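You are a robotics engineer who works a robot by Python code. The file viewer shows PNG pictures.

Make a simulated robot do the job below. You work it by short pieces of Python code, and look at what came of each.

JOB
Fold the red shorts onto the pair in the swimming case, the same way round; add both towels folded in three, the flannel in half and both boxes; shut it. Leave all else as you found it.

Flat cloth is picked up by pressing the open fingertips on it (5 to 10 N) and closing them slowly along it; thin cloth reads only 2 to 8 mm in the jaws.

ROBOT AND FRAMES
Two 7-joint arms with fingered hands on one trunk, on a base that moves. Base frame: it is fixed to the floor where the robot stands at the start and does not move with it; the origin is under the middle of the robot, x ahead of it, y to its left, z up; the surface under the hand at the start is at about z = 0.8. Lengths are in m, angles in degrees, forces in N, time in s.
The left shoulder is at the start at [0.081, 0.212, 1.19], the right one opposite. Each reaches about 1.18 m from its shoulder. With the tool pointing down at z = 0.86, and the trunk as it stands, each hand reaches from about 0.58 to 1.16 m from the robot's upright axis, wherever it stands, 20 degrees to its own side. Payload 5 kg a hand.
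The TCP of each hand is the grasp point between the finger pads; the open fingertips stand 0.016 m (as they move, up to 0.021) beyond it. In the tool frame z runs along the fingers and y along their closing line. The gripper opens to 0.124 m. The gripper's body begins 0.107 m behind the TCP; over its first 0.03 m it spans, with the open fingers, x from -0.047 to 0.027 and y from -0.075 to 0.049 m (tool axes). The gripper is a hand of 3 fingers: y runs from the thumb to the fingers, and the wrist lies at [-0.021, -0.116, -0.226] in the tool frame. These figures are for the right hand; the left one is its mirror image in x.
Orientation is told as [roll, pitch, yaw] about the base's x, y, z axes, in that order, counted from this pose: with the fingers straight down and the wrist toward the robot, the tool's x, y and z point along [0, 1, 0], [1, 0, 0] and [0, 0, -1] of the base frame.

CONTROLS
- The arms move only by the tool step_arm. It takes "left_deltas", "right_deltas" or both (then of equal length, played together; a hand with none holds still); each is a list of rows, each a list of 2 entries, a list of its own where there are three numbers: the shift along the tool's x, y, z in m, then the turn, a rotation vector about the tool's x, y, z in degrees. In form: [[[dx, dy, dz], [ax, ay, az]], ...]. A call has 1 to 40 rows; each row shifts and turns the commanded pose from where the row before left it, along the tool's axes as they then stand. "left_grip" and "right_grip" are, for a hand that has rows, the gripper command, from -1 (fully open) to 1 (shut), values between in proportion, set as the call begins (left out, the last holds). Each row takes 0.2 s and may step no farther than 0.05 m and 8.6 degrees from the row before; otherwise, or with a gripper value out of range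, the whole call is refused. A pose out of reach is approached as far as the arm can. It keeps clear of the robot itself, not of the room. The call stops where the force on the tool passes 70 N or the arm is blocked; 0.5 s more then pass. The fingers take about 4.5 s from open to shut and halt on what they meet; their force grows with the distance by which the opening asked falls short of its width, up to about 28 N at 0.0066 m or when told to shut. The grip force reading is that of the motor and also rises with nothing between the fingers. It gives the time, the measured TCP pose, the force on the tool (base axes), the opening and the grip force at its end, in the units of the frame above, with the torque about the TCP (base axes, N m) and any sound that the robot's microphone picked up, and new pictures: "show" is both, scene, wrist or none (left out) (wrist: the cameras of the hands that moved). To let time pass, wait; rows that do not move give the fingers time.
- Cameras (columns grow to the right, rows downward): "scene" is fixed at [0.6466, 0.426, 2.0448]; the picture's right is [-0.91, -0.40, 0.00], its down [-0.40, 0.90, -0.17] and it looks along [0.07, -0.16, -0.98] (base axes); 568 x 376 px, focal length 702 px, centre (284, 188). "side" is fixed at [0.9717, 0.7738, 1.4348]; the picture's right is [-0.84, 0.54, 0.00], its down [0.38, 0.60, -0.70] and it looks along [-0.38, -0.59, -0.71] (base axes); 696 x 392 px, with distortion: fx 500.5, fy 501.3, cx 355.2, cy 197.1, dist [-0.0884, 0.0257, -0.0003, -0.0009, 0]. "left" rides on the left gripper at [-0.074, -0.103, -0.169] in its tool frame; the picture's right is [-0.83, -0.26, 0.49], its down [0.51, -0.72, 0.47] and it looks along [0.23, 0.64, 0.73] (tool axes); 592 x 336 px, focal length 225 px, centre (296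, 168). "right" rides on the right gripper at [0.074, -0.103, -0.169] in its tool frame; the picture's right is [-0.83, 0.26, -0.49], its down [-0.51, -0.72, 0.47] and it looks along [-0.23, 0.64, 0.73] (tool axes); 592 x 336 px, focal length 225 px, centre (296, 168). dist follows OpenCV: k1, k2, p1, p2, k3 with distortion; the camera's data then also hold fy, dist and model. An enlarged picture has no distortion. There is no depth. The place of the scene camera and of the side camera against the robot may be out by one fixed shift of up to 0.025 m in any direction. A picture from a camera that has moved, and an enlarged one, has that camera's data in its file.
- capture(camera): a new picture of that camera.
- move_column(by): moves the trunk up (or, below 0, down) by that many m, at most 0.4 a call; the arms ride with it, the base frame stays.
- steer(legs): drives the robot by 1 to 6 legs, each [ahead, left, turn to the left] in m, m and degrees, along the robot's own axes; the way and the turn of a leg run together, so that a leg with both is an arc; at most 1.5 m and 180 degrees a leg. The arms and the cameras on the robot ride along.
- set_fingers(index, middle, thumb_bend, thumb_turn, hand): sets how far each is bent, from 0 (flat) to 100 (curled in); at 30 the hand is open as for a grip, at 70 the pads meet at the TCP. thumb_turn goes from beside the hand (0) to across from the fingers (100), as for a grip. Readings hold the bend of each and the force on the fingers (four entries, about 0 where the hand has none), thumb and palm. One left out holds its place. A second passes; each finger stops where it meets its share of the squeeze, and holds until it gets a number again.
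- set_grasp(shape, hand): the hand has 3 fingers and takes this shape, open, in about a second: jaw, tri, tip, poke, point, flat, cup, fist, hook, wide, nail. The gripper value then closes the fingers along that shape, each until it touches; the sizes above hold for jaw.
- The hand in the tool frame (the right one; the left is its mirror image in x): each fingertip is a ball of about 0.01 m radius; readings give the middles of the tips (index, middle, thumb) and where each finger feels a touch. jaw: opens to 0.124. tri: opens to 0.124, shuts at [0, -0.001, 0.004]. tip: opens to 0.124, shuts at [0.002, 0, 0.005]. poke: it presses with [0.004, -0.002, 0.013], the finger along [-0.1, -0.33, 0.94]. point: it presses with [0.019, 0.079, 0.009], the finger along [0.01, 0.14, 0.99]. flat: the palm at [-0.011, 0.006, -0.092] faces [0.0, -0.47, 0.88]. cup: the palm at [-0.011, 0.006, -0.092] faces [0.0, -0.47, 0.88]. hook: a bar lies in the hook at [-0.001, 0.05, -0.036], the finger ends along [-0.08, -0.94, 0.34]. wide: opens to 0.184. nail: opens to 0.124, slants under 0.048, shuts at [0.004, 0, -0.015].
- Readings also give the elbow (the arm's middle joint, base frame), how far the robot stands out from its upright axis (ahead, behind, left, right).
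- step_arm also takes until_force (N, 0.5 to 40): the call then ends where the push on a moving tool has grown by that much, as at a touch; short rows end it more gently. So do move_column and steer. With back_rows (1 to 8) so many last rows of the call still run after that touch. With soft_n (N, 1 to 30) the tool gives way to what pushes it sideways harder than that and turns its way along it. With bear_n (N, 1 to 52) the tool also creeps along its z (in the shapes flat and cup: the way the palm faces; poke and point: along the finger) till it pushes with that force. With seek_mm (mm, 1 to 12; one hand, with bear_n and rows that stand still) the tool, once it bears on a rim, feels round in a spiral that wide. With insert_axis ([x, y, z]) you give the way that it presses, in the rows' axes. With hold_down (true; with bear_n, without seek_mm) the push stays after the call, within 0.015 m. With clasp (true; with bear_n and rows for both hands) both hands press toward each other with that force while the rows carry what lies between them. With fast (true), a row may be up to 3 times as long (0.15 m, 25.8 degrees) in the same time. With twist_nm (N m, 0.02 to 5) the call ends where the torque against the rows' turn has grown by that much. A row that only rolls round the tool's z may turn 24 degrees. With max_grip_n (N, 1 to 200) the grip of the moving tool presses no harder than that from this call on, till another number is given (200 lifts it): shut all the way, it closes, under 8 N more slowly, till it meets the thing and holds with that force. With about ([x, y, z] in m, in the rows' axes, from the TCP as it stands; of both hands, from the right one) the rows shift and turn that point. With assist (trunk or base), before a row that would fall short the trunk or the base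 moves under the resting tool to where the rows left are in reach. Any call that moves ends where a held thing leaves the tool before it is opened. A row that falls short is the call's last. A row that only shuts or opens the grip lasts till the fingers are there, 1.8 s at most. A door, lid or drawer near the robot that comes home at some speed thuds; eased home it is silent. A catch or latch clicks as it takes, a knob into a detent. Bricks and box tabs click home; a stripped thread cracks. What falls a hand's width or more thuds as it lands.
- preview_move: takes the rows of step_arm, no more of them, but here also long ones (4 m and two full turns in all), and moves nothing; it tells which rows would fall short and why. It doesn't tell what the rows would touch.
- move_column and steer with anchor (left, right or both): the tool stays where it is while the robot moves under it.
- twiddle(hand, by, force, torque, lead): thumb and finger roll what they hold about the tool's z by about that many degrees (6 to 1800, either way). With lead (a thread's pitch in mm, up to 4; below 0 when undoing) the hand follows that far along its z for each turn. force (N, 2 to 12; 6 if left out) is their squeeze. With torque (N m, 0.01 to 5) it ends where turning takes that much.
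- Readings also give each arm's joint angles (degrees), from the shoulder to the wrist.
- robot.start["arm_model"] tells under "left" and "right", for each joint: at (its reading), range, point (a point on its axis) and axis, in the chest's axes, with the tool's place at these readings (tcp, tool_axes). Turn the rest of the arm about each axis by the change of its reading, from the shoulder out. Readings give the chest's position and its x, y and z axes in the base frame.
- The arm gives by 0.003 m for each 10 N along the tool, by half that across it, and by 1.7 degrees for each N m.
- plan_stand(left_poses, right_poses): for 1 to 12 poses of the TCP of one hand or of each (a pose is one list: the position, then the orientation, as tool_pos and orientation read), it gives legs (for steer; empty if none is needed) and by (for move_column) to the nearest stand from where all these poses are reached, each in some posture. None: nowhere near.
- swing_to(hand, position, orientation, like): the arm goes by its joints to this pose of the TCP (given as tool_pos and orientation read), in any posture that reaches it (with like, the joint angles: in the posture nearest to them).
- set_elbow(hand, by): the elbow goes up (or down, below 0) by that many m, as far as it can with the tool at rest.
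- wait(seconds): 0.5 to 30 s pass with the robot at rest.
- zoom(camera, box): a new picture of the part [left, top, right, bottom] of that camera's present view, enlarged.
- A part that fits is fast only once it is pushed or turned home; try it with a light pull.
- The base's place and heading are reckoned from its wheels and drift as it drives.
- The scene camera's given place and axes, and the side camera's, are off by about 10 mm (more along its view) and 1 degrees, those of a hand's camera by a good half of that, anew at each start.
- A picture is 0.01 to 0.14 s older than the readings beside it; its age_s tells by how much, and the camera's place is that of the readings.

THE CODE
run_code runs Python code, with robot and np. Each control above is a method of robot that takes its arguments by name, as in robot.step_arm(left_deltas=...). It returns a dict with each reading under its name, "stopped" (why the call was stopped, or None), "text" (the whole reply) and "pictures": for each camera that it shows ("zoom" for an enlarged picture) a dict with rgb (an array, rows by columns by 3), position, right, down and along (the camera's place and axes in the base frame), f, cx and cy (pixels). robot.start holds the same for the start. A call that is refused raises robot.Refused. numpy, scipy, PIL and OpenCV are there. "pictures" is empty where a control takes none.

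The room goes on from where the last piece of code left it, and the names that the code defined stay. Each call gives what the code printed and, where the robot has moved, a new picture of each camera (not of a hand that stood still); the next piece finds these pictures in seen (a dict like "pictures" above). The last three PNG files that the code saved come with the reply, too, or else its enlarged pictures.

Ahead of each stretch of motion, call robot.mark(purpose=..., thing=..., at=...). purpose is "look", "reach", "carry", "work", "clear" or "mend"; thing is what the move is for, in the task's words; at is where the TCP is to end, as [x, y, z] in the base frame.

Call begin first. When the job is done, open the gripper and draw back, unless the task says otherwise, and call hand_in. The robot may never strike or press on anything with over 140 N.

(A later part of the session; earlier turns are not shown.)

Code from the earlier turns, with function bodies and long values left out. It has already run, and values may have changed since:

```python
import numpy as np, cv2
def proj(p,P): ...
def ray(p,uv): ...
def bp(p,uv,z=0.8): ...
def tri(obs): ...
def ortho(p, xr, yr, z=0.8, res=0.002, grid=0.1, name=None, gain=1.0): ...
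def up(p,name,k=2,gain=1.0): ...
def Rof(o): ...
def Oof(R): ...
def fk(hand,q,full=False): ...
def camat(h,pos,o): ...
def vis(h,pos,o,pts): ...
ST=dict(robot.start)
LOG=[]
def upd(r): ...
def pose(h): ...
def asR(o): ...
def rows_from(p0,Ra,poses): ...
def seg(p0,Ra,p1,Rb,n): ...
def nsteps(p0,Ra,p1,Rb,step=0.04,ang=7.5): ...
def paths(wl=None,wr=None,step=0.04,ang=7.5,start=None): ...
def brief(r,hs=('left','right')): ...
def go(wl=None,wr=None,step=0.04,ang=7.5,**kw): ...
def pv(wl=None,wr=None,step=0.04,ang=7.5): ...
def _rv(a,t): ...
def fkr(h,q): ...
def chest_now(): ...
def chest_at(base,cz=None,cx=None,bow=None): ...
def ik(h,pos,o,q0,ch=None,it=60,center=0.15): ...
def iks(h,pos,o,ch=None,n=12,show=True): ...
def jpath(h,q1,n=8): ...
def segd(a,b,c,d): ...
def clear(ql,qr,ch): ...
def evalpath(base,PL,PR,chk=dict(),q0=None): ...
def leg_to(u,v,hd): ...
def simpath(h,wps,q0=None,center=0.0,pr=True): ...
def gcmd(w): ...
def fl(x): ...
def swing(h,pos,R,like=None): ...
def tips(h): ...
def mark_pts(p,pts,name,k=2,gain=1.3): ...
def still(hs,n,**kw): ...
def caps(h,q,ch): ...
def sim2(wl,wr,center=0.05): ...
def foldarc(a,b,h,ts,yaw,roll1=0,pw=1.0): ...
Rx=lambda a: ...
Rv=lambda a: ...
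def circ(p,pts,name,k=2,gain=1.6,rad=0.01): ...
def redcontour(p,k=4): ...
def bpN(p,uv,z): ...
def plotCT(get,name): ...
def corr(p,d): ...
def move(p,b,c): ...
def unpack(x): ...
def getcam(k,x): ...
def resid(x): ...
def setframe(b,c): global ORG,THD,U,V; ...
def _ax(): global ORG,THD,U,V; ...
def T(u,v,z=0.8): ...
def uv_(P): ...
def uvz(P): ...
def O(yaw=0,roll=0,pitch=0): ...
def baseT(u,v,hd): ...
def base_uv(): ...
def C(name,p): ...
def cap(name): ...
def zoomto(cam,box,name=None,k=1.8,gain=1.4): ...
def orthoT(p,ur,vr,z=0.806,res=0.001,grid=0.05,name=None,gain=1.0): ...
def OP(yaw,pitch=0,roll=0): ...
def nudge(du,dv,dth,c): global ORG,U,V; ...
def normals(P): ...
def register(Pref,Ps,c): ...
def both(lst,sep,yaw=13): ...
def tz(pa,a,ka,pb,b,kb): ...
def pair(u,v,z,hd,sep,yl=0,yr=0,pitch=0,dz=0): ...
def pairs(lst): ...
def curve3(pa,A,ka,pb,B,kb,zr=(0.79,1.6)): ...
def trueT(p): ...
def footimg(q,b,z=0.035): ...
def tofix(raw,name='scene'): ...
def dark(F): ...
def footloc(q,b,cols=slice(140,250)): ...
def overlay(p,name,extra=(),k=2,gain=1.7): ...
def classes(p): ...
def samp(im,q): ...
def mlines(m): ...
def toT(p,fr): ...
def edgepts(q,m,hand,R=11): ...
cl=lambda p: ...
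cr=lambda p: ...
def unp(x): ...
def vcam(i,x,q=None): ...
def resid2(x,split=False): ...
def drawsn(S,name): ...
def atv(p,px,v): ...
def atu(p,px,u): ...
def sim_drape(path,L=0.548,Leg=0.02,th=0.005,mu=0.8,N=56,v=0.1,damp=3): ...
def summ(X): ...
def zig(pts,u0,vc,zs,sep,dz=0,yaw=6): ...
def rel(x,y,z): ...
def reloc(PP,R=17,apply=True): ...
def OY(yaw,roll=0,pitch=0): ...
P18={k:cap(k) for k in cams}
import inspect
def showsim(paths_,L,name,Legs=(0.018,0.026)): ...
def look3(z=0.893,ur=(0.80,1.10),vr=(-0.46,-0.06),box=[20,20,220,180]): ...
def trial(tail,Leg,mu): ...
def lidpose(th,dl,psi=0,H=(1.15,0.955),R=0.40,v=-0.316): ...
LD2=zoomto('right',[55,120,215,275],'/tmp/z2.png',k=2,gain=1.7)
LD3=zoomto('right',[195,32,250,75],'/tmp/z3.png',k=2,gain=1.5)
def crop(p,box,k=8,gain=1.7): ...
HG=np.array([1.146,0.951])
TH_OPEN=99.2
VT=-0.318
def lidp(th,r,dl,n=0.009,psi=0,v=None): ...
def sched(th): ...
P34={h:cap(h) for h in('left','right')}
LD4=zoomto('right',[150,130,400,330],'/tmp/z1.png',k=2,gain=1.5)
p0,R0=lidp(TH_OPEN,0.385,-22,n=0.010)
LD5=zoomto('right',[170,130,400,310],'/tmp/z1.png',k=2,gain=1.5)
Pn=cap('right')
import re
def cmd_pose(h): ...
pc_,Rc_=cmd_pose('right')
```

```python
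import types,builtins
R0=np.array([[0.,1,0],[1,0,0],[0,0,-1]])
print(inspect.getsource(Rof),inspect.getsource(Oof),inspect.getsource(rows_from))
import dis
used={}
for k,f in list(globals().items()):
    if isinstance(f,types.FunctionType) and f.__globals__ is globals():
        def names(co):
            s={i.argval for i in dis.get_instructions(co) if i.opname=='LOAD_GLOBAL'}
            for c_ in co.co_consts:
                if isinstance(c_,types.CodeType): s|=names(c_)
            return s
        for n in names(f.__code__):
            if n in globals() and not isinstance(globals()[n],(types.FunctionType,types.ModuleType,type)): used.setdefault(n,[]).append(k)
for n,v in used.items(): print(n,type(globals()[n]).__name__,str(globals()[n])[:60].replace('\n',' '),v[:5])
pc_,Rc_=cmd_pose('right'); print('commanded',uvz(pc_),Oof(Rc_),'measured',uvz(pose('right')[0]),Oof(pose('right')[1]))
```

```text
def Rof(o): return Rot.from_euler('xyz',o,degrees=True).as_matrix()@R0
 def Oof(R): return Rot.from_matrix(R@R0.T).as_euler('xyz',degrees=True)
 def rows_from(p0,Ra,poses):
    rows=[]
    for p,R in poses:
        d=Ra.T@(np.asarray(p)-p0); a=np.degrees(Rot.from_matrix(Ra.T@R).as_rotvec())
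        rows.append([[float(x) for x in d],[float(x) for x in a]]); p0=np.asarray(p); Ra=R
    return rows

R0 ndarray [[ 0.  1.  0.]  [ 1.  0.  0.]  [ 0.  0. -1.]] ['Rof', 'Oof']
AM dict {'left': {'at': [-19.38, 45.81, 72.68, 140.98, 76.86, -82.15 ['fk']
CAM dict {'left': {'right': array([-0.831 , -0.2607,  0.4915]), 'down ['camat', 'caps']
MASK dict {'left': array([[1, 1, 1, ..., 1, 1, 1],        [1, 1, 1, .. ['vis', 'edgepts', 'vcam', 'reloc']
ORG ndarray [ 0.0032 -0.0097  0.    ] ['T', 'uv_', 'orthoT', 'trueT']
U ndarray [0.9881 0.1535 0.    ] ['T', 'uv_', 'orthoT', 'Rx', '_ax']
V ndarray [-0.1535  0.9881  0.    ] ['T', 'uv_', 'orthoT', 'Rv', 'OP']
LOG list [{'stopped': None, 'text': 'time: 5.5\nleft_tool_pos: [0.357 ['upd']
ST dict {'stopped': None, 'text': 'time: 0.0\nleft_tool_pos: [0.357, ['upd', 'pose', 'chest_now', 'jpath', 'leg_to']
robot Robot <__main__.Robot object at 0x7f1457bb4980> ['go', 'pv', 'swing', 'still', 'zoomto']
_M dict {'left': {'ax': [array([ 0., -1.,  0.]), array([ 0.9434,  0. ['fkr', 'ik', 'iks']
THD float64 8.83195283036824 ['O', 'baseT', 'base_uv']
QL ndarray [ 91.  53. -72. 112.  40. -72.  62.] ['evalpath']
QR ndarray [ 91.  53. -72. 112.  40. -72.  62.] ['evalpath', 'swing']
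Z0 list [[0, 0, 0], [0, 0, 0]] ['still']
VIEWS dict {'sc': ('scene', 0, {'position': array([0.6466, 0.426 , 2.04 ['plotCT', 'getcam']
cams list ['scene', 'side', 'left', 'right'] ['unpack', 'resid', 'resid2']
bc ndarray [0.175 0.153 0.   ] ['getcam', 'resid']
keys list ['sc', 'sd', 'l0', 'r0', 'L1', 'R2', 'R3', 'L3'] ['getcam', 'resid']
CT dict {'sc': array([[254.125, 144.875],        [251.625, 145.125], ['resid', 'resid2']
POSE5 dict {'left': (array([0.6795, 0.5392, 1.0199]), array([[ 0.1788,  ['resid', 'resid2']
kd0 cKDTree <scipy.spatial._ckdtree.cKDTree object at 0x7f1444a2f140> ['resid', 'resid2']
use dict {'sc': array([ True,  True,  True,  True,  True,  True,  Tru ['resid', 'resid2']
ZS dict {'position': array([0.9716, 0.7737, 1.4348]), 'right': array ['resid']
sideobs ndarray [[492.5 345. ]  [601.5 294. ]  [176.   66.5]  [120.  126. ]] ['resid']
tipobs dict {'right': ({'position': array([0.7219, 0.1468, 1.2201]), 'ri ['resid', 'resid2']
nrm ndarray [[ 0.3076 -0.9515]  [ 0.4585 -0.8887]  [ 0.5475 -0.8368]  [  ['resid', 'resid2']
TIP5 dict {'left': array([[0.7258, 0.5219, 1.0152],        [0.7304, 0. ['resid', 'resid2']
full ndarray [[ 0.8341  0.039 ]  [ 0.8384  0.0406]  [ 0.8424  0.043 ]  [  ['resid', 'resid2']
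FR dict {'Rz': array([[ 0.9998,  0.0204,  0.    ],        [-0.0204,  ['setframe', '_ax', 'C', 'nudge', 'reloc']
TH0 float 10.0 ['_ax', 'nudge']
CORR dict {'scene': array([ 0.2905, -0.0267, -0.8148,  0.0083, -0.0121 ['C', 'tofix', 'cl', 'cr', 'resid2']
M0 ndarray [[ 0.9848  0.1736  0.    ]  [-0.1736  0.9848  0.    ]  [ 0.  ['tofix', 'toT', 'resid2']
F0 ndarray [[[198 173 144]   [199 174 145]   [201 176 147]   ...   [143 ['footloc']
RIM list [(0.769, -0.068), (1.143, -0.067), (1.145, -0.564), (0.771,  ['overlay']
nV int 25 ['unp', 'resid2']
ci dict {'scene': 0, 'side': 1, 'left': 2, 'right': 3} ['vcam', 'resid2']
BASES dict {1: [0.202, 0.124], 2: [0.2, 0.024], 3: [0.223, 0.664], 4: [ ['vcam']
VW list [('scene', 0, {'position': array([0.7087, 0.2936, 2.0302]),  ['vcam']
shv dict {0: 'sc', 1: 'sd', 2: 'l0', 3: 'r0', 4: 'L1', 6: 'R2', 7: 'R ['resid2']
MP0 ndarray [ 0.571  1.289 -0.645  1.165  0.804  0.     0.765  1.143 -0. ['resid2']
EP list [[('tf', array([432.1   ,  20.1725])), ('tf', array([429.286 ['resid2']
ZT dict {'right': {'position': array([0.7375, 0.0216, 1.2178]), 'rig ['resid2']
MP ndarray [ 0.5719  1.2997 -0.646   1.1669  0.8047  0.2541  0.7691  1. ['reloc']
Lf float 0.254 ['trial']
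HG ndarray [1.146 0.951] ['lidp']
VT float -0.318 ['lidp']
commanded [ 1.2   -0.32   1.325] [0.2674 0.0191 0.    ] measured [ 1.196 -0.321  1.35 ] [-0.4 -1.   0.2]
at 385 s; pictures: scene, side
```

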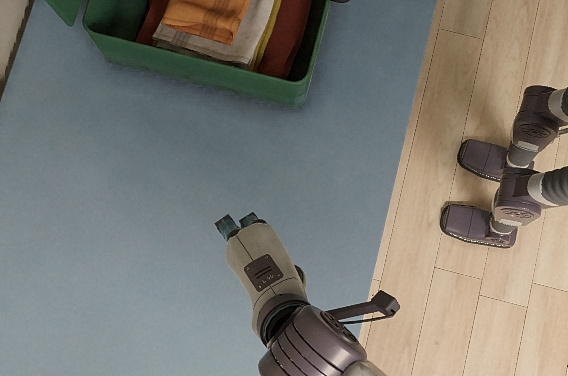

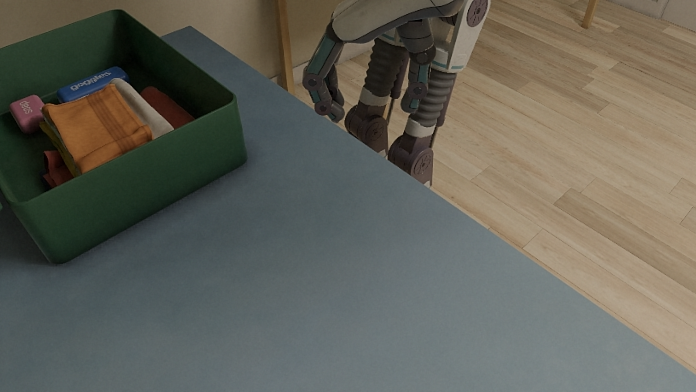

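```python
def goc(wr,step=0.01,ang=4,**kw):
    "right hand, rows counted from the commanded pose"
    a_=paths(None,wr,step,ang,start={'right':cmd_pose('right')}); r_=upd(robot.step_arm(**a_,**kw)); brief(r_,['right']); print('  ff',r_['right_finger forces'],r_.get('right_touch')); return r_
w_=[(T(1.201,-0.320,1.352),O(-7)),(T(1.207,VT,1.364),OP(0,-12))]
robot.mark(purpose='mend',thing='lid of the swimming case',at=fl(w_[-1][0]))
r=goc(w_,step=0.009,ang=3,right_grip=gcmd(0.052))
LD6=zoomto('right',[170,130,400,310],'/tmp/z1.png',k=2,gain=1.5)
print(uvz(tips('right')))
```

```text
t 388.0 stopped: None
  right [1.2451, -0.1398, 1.3635] uv [ 1.207 -0.319] [0.1, -12.2, 8.7] F [0.0, -0.4, -0.2] w 0.0535 g 0.0 elb [0.74, -0.398, 1.388] q [98.3, 12.3, -55.3, 48.6, 43.6, -70.4, 26.2]
  base [0.2308, -0.1572, 5.4] chest [0.2226, -0.1598, 1.375]
   ["right joints allow a turn about the tool's z of: [60.0, -40.0]"]
  ff [0.0, 0.0, 0.0, 0.0, 0.0, 0.1] None
[[ 1.243 -0.311  1.365]
 [ 1.243 -0.335  1.368]
 [ 1.171 -0.319  1.353]]
at 388 s; pictures: scene, right, left, side, z1.png
```

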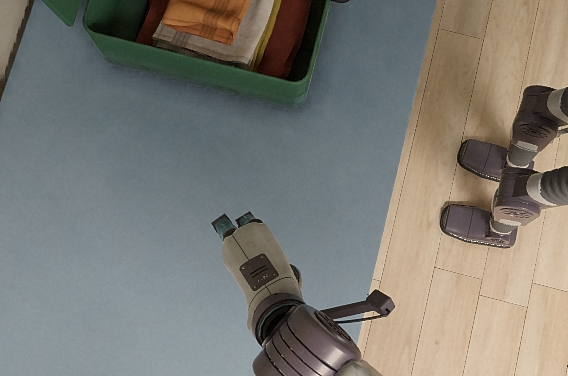

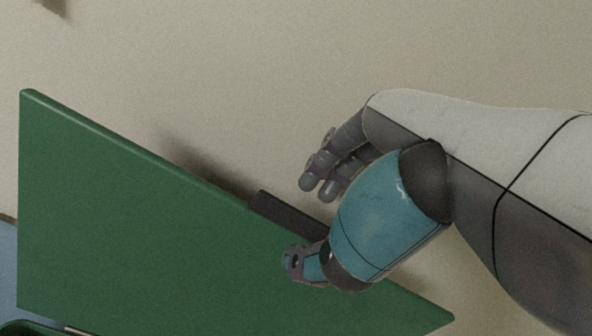

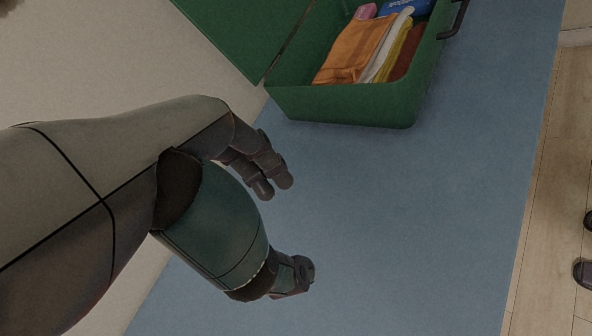

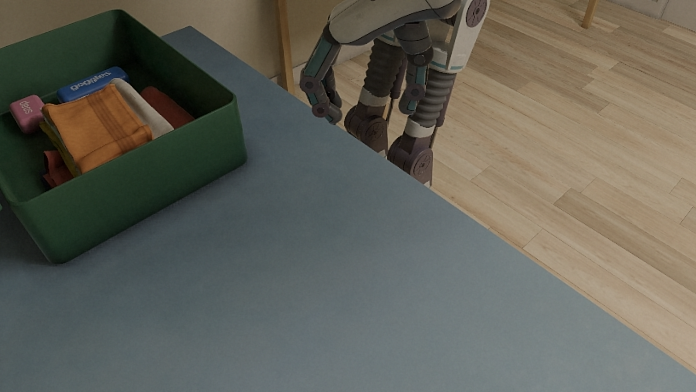

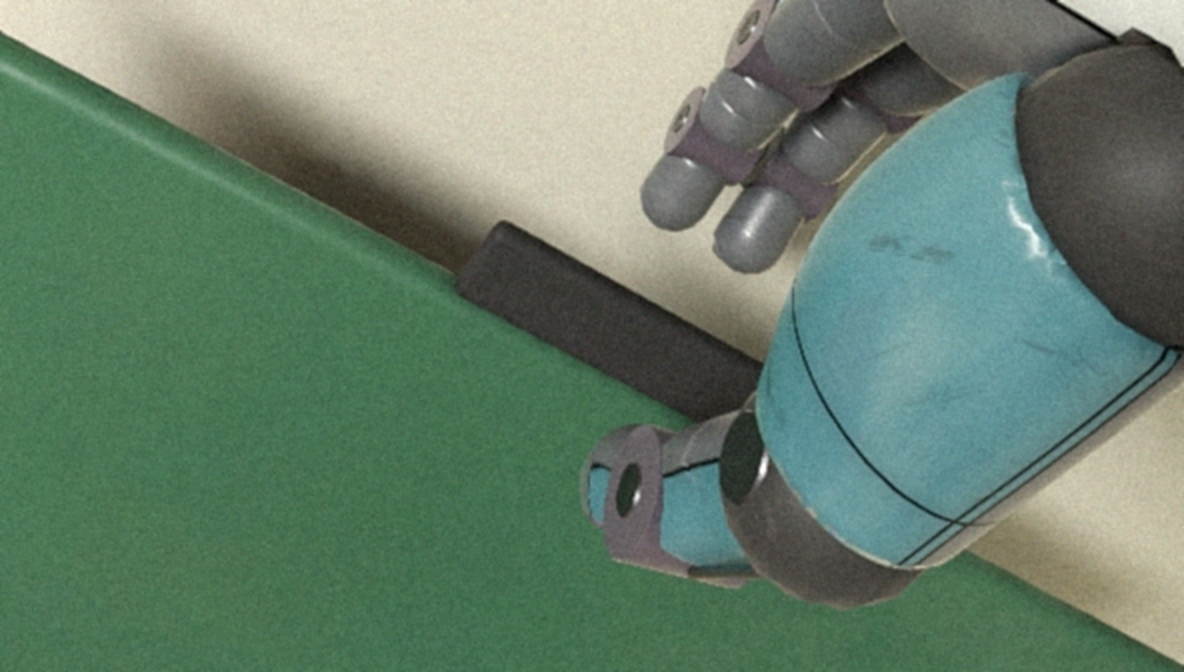

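```python
for v_ in(-0.271,-0.274):
    print(v_,'now',atv(LD6,np.array([503,224])/2,v_),atv(LD6,np.array([457,289])/2,v_),'before',atv(LD4,np.array([512,242])/2,v_),atv(LD4,np.array([476,291])/2,v_))
print(tz(LD6,(503,224),2,LD4,(512,242),2),tz(LD6,(503,224),2,LD3,(362,124),2))
Pn=cap('right'); print('TL now',atv(Pn,(22,91),-0.069),'before',atv(P34['right'],(53,123),-0.069),'TR',atv(Pn,(454,318),-0.565),atv(P34['right'],(422,312),-0.565))
s_now=cap('side')['rgb'].astype(float); s_0=P18['side']['rgb'].astype(float)
def shift(a_,b_,box):
    A_=cv2.cvtColor(a_[box[1]:box[3],box[0]:box[2]].astype(np.float32),cv2.COLOR_RGB2GRAY); B_=cv2.cvtColor(b_[box[1]:box[3],box[0]:box[2]].astype(np.float32),cv2.COLOR_RGB2GRAY)
    return np.round(cv2.phaseCorrelate(A_,B_,cv2.createHanningWindow(A_.shape[::-1],cv2.CV_32F))[0],2)
print('case shift px',shift(s_0,s_now,(20,225,100,290)),shift(s_0,s_now,(210,130,265,185)))
```

```text
-0.271 now [ 1.208 -0.271  1.368] [ 1.204 -0.271  1.345] before [ 1.206 -0.271  1.371] [ 1.204 -0.271  1.346]
-0.274 now [ 1.223 -0.274  1.352] [ 1.218 -0.274  1.327] before [ 1.221 -0.274  1.354] [ 1.219 -0.274  1.326]
(array([ 1.22 , -0.274,  1.355]), [0.0001, 0.0001]) (array([ 1.218, -0.271,  1.351]), [0.005, 0.005])
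TL now [ 1.22  -0.069  1.322] before [ 1.221 -0.069  1.319] TR [ 1.212 -0.565  1.329] [ 1.213 -0.565  1.33 ]
case shift px [-0.  -0.1] [ 0.02 -0.02]
at 388 s; pictures: none, as the robot has not moved
```

```python
pA,RA=lidp(TH_OPEN,0.385,-22,n=0.012)
print(uvz(pA),Oof(RA))
robot.mark(purpose='reach',thing='lid of the swimming case',at=fl(pA))
r=goc([(T(1.218,VT,1.356),RA),(pA,RA)],step=0.006,ang=3,until_force=4)
if r['stopped'] is None:
    r=still(['right'],1,right_grip=gcmd(0.017),max_grip_n=5)
LD7=zoomto('right',[170,130,400,310],'/tmp/z1.png',k=2,gain=1.5)
print(uvz(tips('right')),r.get('right_touch'))
```

```text
[ 1.219 -0.318  1.329] [ -0.    -12.8     8.832]
t 390.9 stopped: None
  right [1.2573, -0.1362, 1.3279] uv [ 1.22  -0.318] [0.1, -12.6, 8.7] F [-0.3, -0.1, -0.4] w 0.0535 g 0.1 elb [0.741, -0.3921, 1.37] q [96.1, 11.7, -55.3, 47.2, 42.2, -67.2, 26.1]
  base [0.2307, -0.1571, 5.4] chest [0.2222, -0.1596, 1.375]
   ["right joints allow a turn about the tool's z of: [50.0, -40.0]"]
  ff [0.0, 0.0, 0.0, 0.1, 0.0, 0.1] None
t 392.9 stopped: None
  right [1.2574, -0.1363, 1.328] uv [ 1.22  -0.318] [0.1, -12.6, 8.7] F [-0.3, 0.0, -0.2] w 0.0152 g 0.1 elb [0.741, -0.3921, 1.37] q [96.1, 11.7, -55.3, 47.2, 42.2, -67.2, 26.1]
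  base [0.2307, -0.1571, 5.4] chest [0.2223, -0.1596, 1.375]
   ["right joints allow a turn about the tool's z of: [50.0, -40.0]"]
   right ff [0.0, 0.1, 0.0, 0.0, 0.0, 0.0] tipz [1.327  1.3266 1.3203]
[[ 1.239 -0.309  1.327]
 [ 1.239 -0.332  1.327]
 [ 1.202 -0.317  1.32 ]] None
at 393 s; pictures: scene, right, side, z1.png
```

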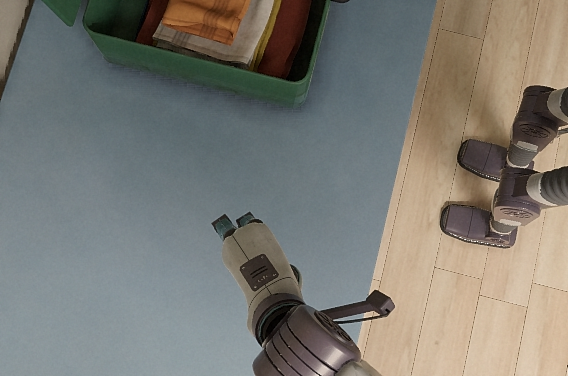

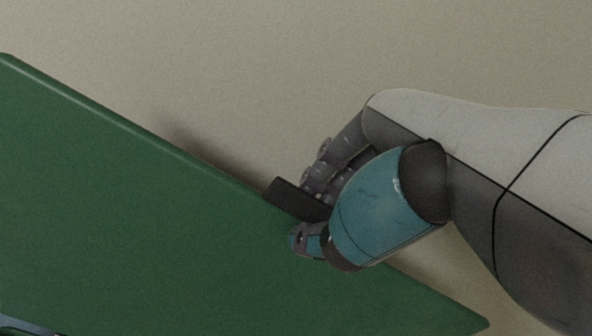

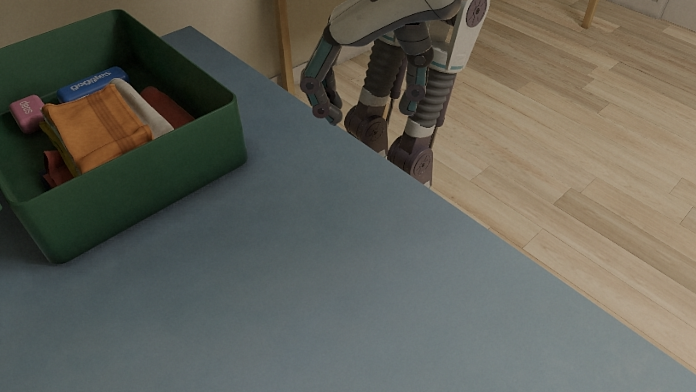

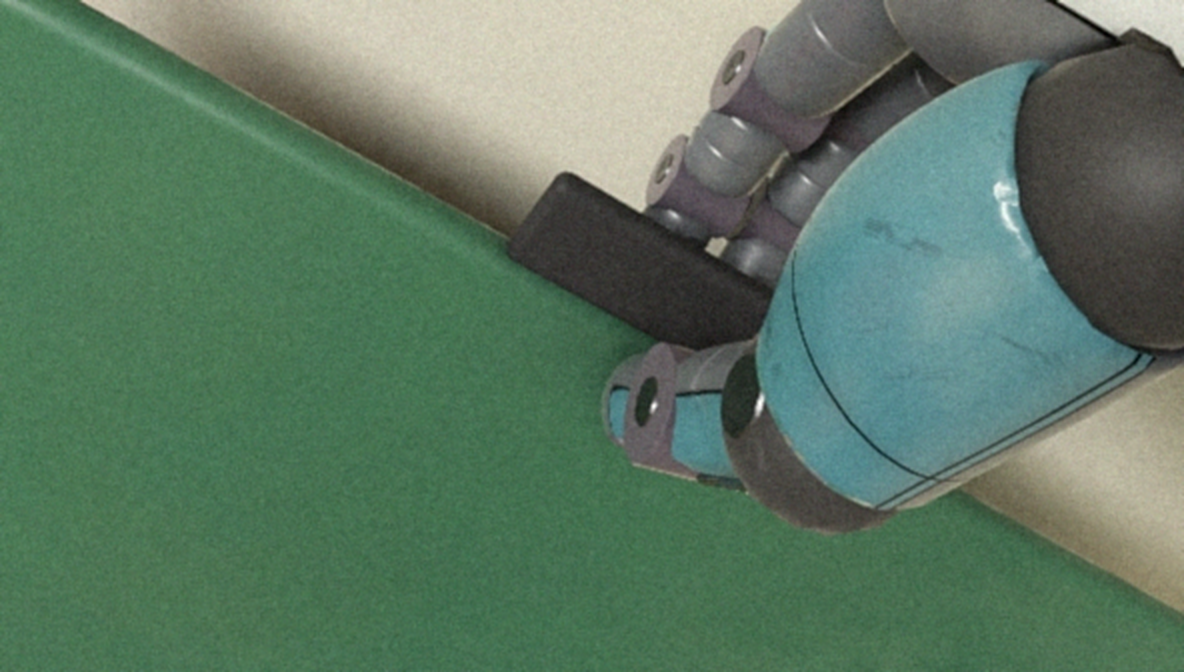

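```python
def arcw(t0,t1,n,dr=0,nn=0.011):
    return [lidp(th,sched(th)[0]+dr,sched(th)[1],n=nn) for th in np.linspace(t0,t1,n+1)[1:]]
w_=[lidp(th,*sched(th),n=0.011) for th in (98.2,96.2)]+arcw(96.2,45,17)
print(robot.preview_move(**paths(None,w_,0.05,8))['text'])
robot.mark(purpose='work',thing='lid of the swimming case',at=fl(lidp(0,*sched(0))[0]))
r=goc(w_,step=0.05,ang=8)
LD8=zoomto('right',[170,130,400,310],'/tmp/z1.png',k=2,gain=1.5)
print(uvz(tips('right')))
```

```text
every row is in reach
right fingertips at the last pose, as now bent (base frame): [[0.94, -0.177, 1.234], [0.943, -0.201, 1.235], [0.908, -0.192, 1.218]]
t 397.2 stopped: None
  right [0.9224, -0.1887, 1.2308] uv [ 0.881 -0.318] [0.1, -28.1, 8.6] F [-0.5, -0.6, -0.9] w 0.0165 g 0.0 elb [0.6242, -0.6441, 1.2173] q [71.3, 43.6, -57.4, 127.1, 20.7, -84.6, 63.2]
  base [0.2307, -0.1572, 5.4] chest [0.2228, -0.1598, 1.3745]
   ["right joints allow a turn about the tool's z of: [40.0, -250.0]"]
  ff [0.0, 0.1, 0.1, 0.0, 1.3, 0.0] [None, None, [0.0004, -0.0113, 0.0012]]
[[ 0.899 -0.309  1.235]
 [ 0.9   -0.334  1.235]
 [ 0.865 -0.318  1.218]]
at 397 s; pictures: scene, right, side, z1.png
```

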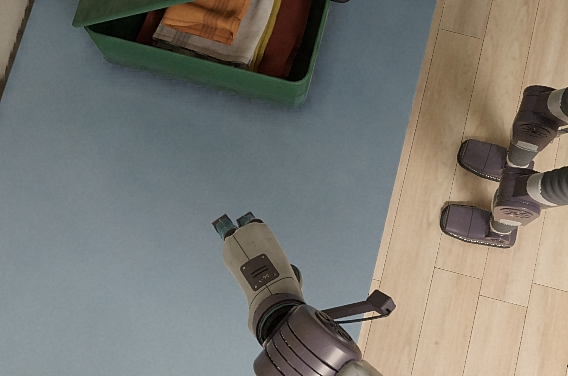

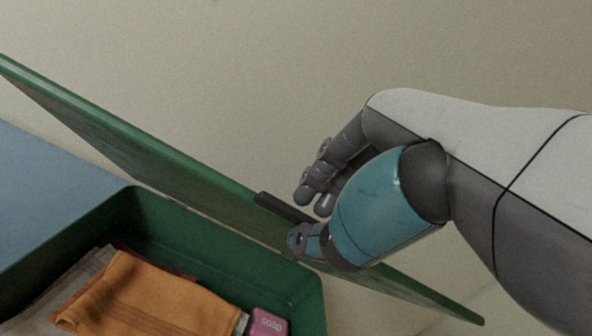

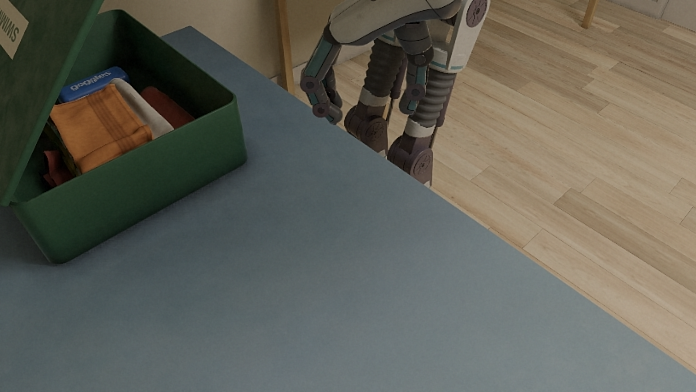

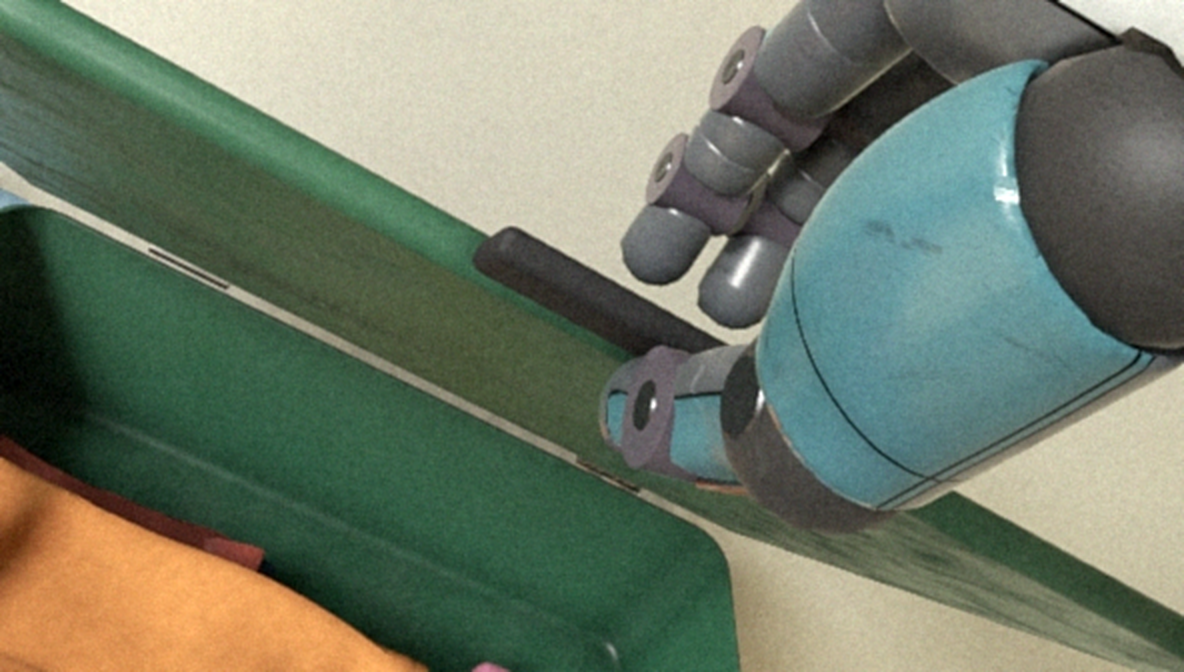

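```python
def rn(P,th):
    a_=np.radians(th); d=np.array([P[0],P[2]])-HG; return np.round([d@[-np.cos(a_),np.sin(a_)],d@[np.sin(a_),np.cos(a_)]],4)
for v_ in(-0.272,-0.274,-0.276):
    e7=atv(LD7,np.array([565,176])/2,v_); b7=atv(LD7,np.array([508,250])/2,v_)
    e8=atv(LD8,np.array([500,240])/2,v_); b8=atv(LD8,np.array([474,267])/2,v_)
    print(v_,'open',e7,rn(e7,99.2),rn(b7,99.2),'| 45',e8,rn(e8,45),rn(b8,45))
print('thumb',rn(uvz(tips('right'))[2],45))
Pn=cap('right'); print('TR',atv(Pn,(483,324),-0.565),rn(atv(Pn,(483,324),-0.565),45))
print('hinge',tz(LD8,(190,269),2,P34['right'],(88,330),1),tz(LD8,(190,269),2,LD2,(362,162),2),atv(LD8,np.array([190,269])/2,-0.168))
```

```text
-0.272 open [ 1.213 -0.272  1.36 ] [0.4145 0.0007] [0.3896 0.0038] | 45 [ 0.886 -0.272  1.228] [0.3797 0.012 ] [0.362  0.0071]
-0.274 open [ 1.222 -0.274  1.353] [0.409  0.0108] [0.382  0.0131] | 45 [ 0.897 -0.274  1.221] [0.367  0.0148] [0.3479 0.0099]
-0.276 open [ 1.23  -0.276  1.345] [0.4024 0.0199] [0.3746 0.0234] | 45 [ 0.909 -0.276  1.214] [0.3536 0.0184] [0.3323 0.0127]
thumb [ 0.3875 -0.0099]
TR [ 0.876 -0.565  1.224] [0.384  0.0021]
hinge (array([ 1.145, -0.17 ,  0.951]), [0.0003, 0.0003]) (array([ 1.144, -0.17 ,  0.947]), [0.0041, 0.0041]) [ 1.156 -0.168  0.941]
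at 397 s; pictures: none, as the robot has not moved
```

```python
w_=arcw(45,11,13)
print(robot.preview_move(**paths(None,w_+arcw(11,-1.5,5),0.05,8))['text'])
r=goc(w_,step=0.05,ang=8)
LD9=zoomto('right',[130,130,420,336],'/tmp/z1.png',k=2,gain=1.7)
LS9=zoomto('side',[130,0,250,90],'/tmp/z2.png',k=1.7,gain=1.6)
print(uvz(tips('right')))
```

```text
every row is in reach
right fingertips at the last pose, as now bent (base frame): [[0.8, -0.199, 0.968], [0.804, -0.224, 0.969], [0.789, -0.21, 0.932]]
t 400.3 stopped: None
  right [0.8065, -0.2069, 1.0362] uv [ 0.764 -0.318] [0.1, -59.5, 8.8] F [-0.3, -0.6, -1.8] w 0.0168 g 0.1 elb [0.4681, -0.699, 1.0909] q [39.2, 50.6, -74.9, 130.9, -56.1, -72.6, 93.9]
  base [0.2307, -0.1572, 5.4] chest [0.2229, -0.1597, 1.3746]
   ["right joints allow a turn about the tool's z of: [170.0, -290.0]"]
  ff [0.1, 0.0, 0.1, 0.0, 2.0, 0.0] [None, None, [-0.0004, -0.0125, -0.0007]]
[[ 0.777 -0.309  1.049]
 [ 0.778 -0.334  1.05 ]
 [ 0.756 -0.318  1.017]]
at 400 s; pictures: scene, right, side, z1.png, z2.png
```

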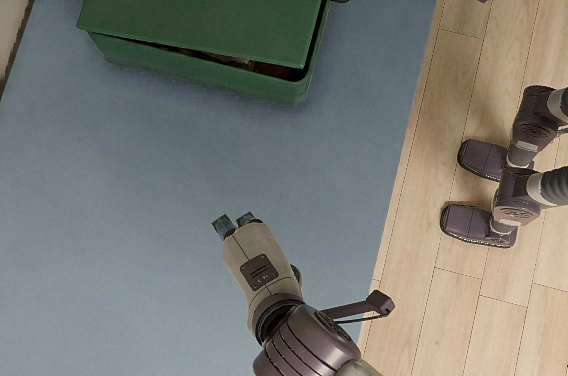

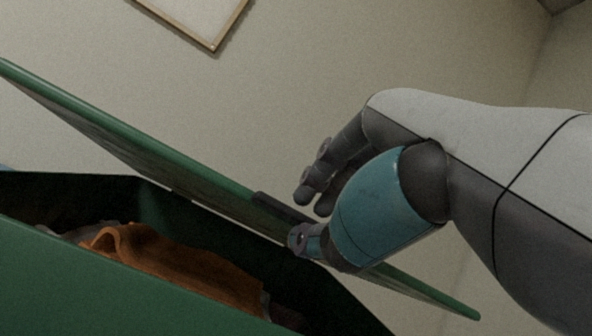

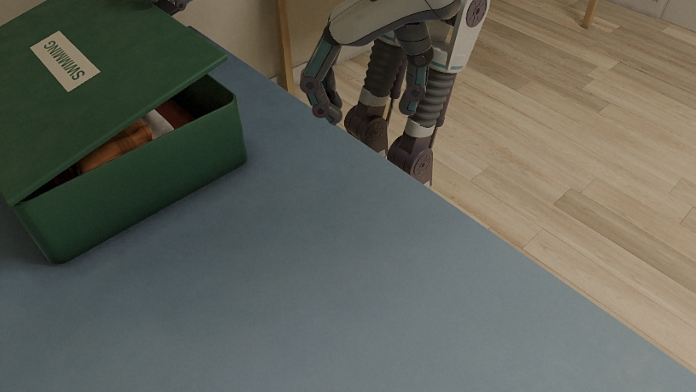

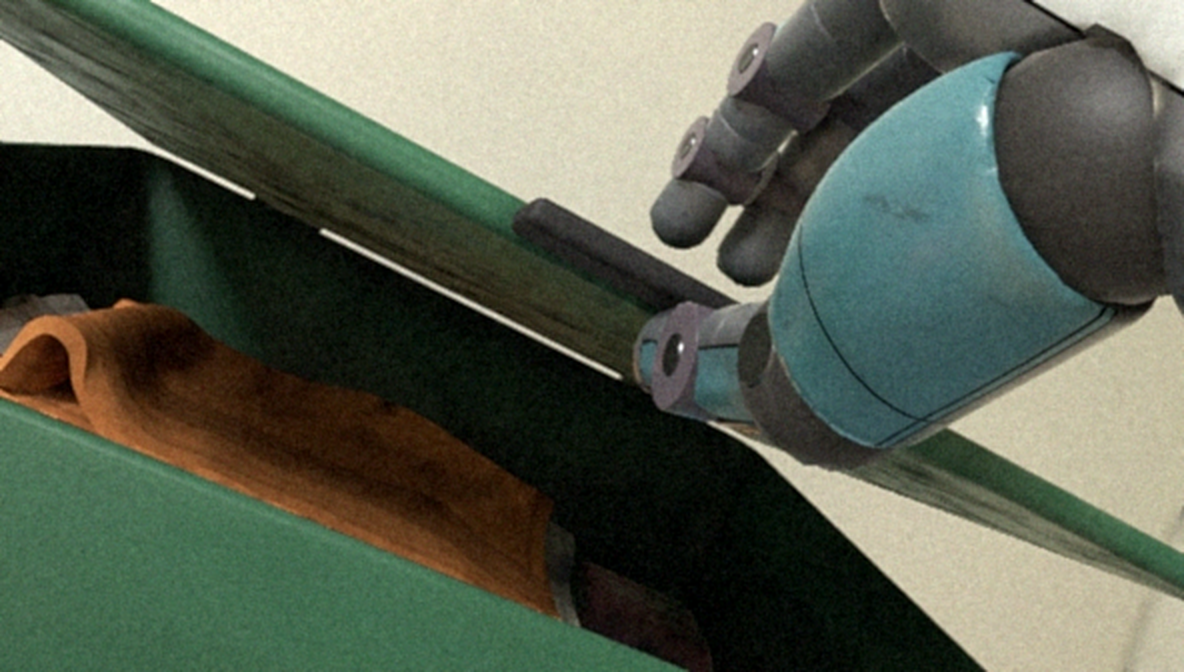

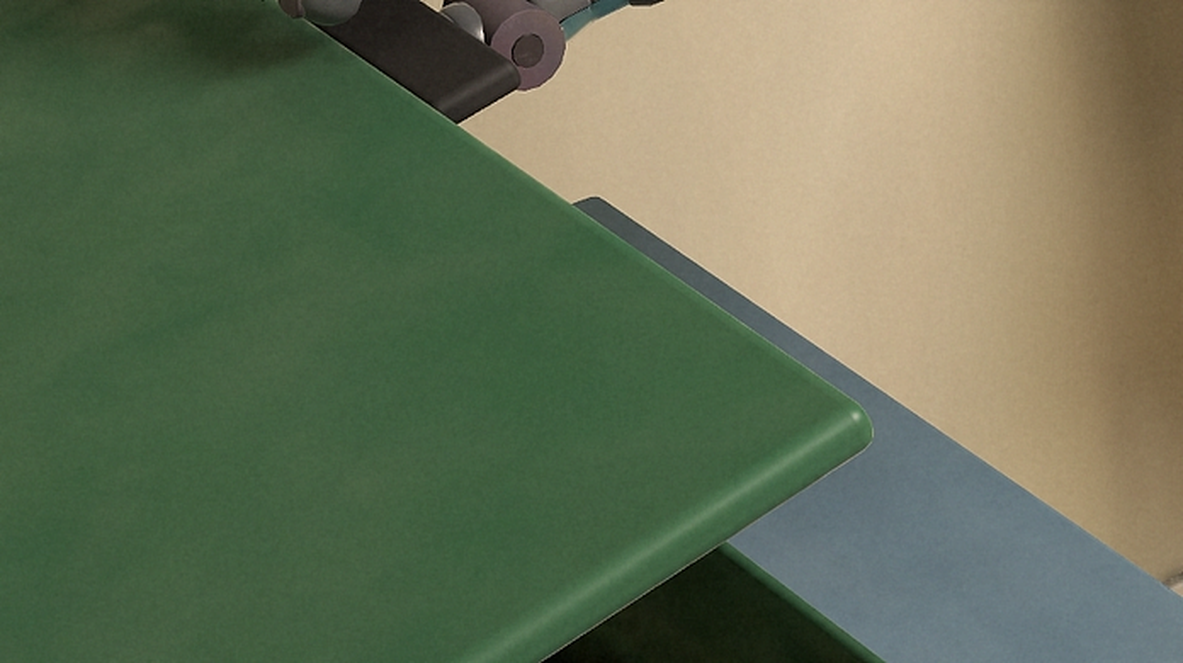

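```python
print(ST['right_fingertips'])
tb=atv(LS9,np.array([455,118])/1.7,-0.273); te=atv(LS9,np.array([518,76])/1.7,-0.273); ip=atv(LS9,np.array([527,48])/1.7,-0.306)
print('side: tab base',tb,'tab end',te,'thumb IP',ip)
print('side: lid corner',atv(LS9,np.array([868,425])/1.7,-0.069))
Pn=cap('right'); tr_=atv(Pn,(480,318),-0.565); print('right cam: lid TR',tr_,rn(tr_,11),'thumb',rn(uvz(tips('right'))[2],11))
print('IP by two cams',tz(LS9,(527,48),1.7,LD9,(675,352),2))
print('tab end by two cams',tz(LS9,(518,76),1.7,LD9,(535,208),2),'base',tz(LS9,(455,120),1.7,LD9,(514,225),2))
for px in[(20,405),(350,535),(650,660)]: print('front rim',uvz(bp(LD9,np.array(px)/2,0.948)))
print(uvz(LD9['position']))
```

```text
[[0.0088, 0.0183, 0.0051], [-0.0157, 0.0192, 0.0051], [-0.0003, -0.0203, 0.0034]]
side: tab base [ 0.768 -0.273  1.026] tab end [ 0.749 -0.273  1.032] thumb IP [ 0.731 -0.306  1.023]
side: lid corner [ 0.773 -0.069  1.028]
right cam: lid TR [ 0.768 -0.565  1.032] [0.3865 0.0074] thumb [ 0.3954 -0.0096]
IP by two cams (array([ 0.73 , -0.308,  1.022]), [0.0001, 0.0001])
tab end by two cams (array([ 0.751, -0.267,  1.035]), [0.0004, 0.0004]) base (array([ 0.77 , -0.267,  1.029]), [0.0001, 0.0001])
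front rim [ 0.759 -0.194  0.948]
front rim [ 0.761 -0.269  0.948]
front rim [ 0.76  -0.353  0.948]
[ 0.57  -0.244  1.034]
at 400 s; pictures: none, as the robot has not moved
```

```python
w_=[lidp(th,np.interp(th,[3,11],[0.3945,0.3915]),np.interp(th,[0,11],[17.5,19.5]),n=0.011) for th in (9,7,5.2)]
r=goc(w_,step=0.05,ang=8)
w_=[lidp(th,0.3945,np.interp(th,[-2.5,11],[17.5,19.5]),n=0.011) for th in np.arange(4.5,-2.4,-0.55)]
r=goc(w_,step=0.05,ang=8,until_force=4.5)
LD10=zoomto('right',[130,130,420,336],'/tmp/z1.png',k=2,gain=1.7)
LS10=zoomto('side',[130,10,270,130],'/tmp/z2.png',k=1.7,gain=1.6)
print(uvz(tips('right')))
```

```text
t 402.3 stopped: None
  right [0.7983, -0.2079, 0.9977] uv [ 0.755 -0.318] [0.2, -66.2, 8.7] F [0.2, -0.1, -2.0] w 0.0172 g 0.0 elb [0.4508, -0.691, 1.0709] q [35.4, 49.1, -77.2, 124.3, -70.3, -73.1, 102.5]
  base [0.2307, -0.1571, 5.4] chest [0.2229, -0.1596, 1.3746]
   ["right joints allow a turn about the tool's z of: [190.0, -270.0]"]
  ff [0.0, 0.0, 0.0, 0.0, 2.2, 0.1] [None, None, [0.0002, -0.0106, 0.0003]]
t 405.4 stopped: None
  right [0.7946, -0.2085, 0.9489] uv [ 0.752 -0.318] [0.0, -74.3, 9.1] F [0.1, -0.3, 0.8] w 0.0178 g 0.0 elb [0.4431, -0.672, 1.0471] q [33.1, 45.8, -80.0, 113.7, -84.6, -76.6, 113.1]
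  base [0.2307, -0.1571, 5.4] chest [0.2225, -0.1596, 1.3747]
   ["right joints allow a turn about the tool's z of: [140.0, -260.0]"]
  ff [0.3, 0.3, 0.0, 0.0, 0.0, 0.1] [None, [-0.0163, 0.0109, 0.008], None]
[[ 0.761 -0.309  0.966]
 [ 0.762 -0.334  0.966]
 [ 0.75  -0.317  0.93 ]]
at 405 s; pictures: scene, right, side, z1.png, z2.png
```

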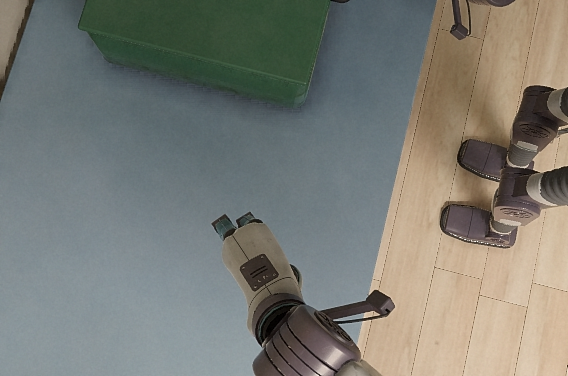

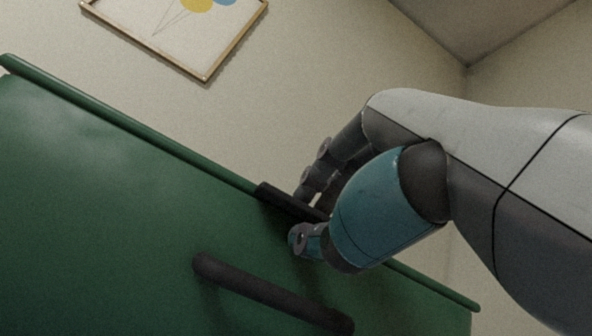

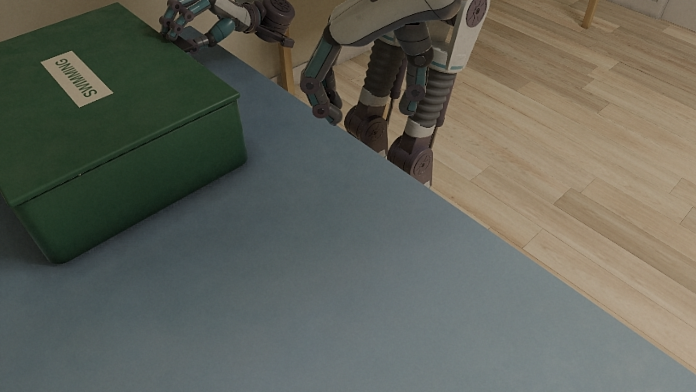

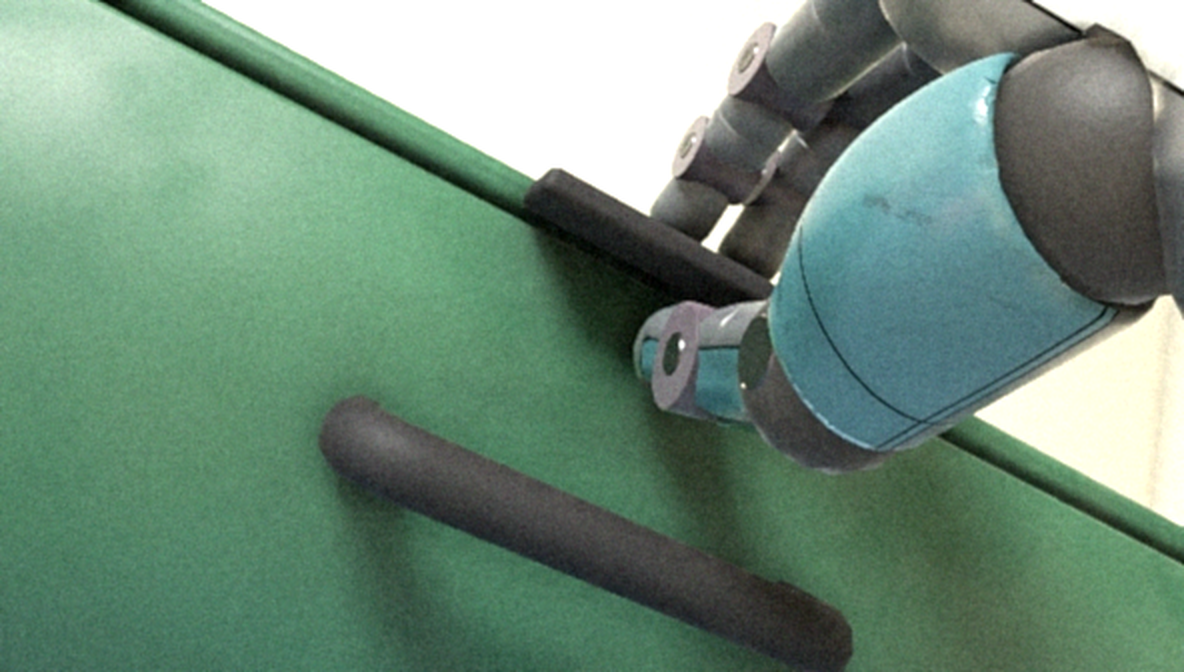

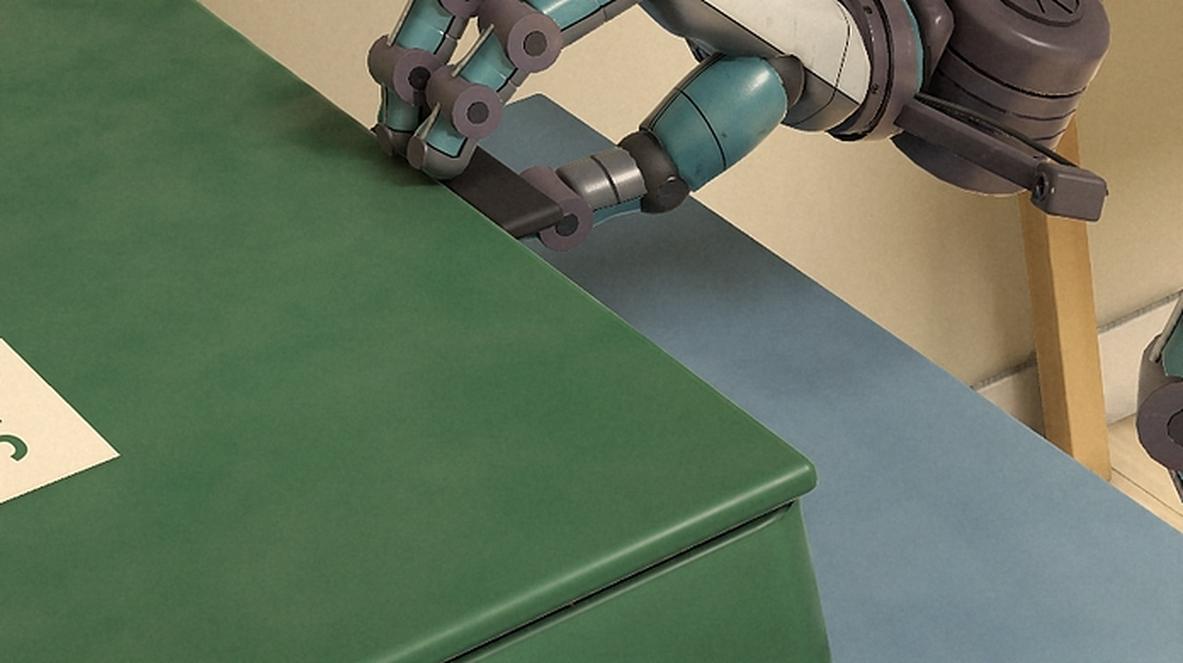

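```python
ZA=zoomto('side',[0,160,100,220],'/tmp/z1.png',k=1.7,gain=1.8)
ZB=zoomto('side',[160,75,260,135],'/tmp/z2.png',k=1.7,gain=1.8)
ZC=zoomto('left',[245,30,465,135],'/tmp/z3.png',k=2,gain=2.0)
print(LOG[-1]['text'][-600:])
```

```text
, 0.3, 0.0, 0.0, 0.0, 0.1]
right_fingertips: [[0.0087, 0.0189, 0.005], [-0.0157, 0.0192, 0.0051], [0.0005, -0.0186, 0.0034]]
right_touch: [-, [-0.0163, 0.0109, 0.008], -]
right_joint angles: [33.1, 45.8, -80.0, 113.7, -84.6, -76.6, 113.1]
right_elbow: [0.4431, -0.672, 1.0471]
right joints allow a turn about the tool's z of: [140.0, -260.0]
trunk travel left (down, up): [-0.555, 0.009]
robot x, y, heading: [0.2307, -0.1571, 5.4]
stands out: [0.62, 0.26, 0.77, 0.61]
chest position: [0.2225, -0.1596, 1.3747]
chest axes: [[0.9837, 0.0914, -0.1551], [-0.0925, 0.9957, 0.0], [0.1544, 0.0143, 0.9879]]
at 405 s; pictures: z1.png, z2.png, z3.png
```

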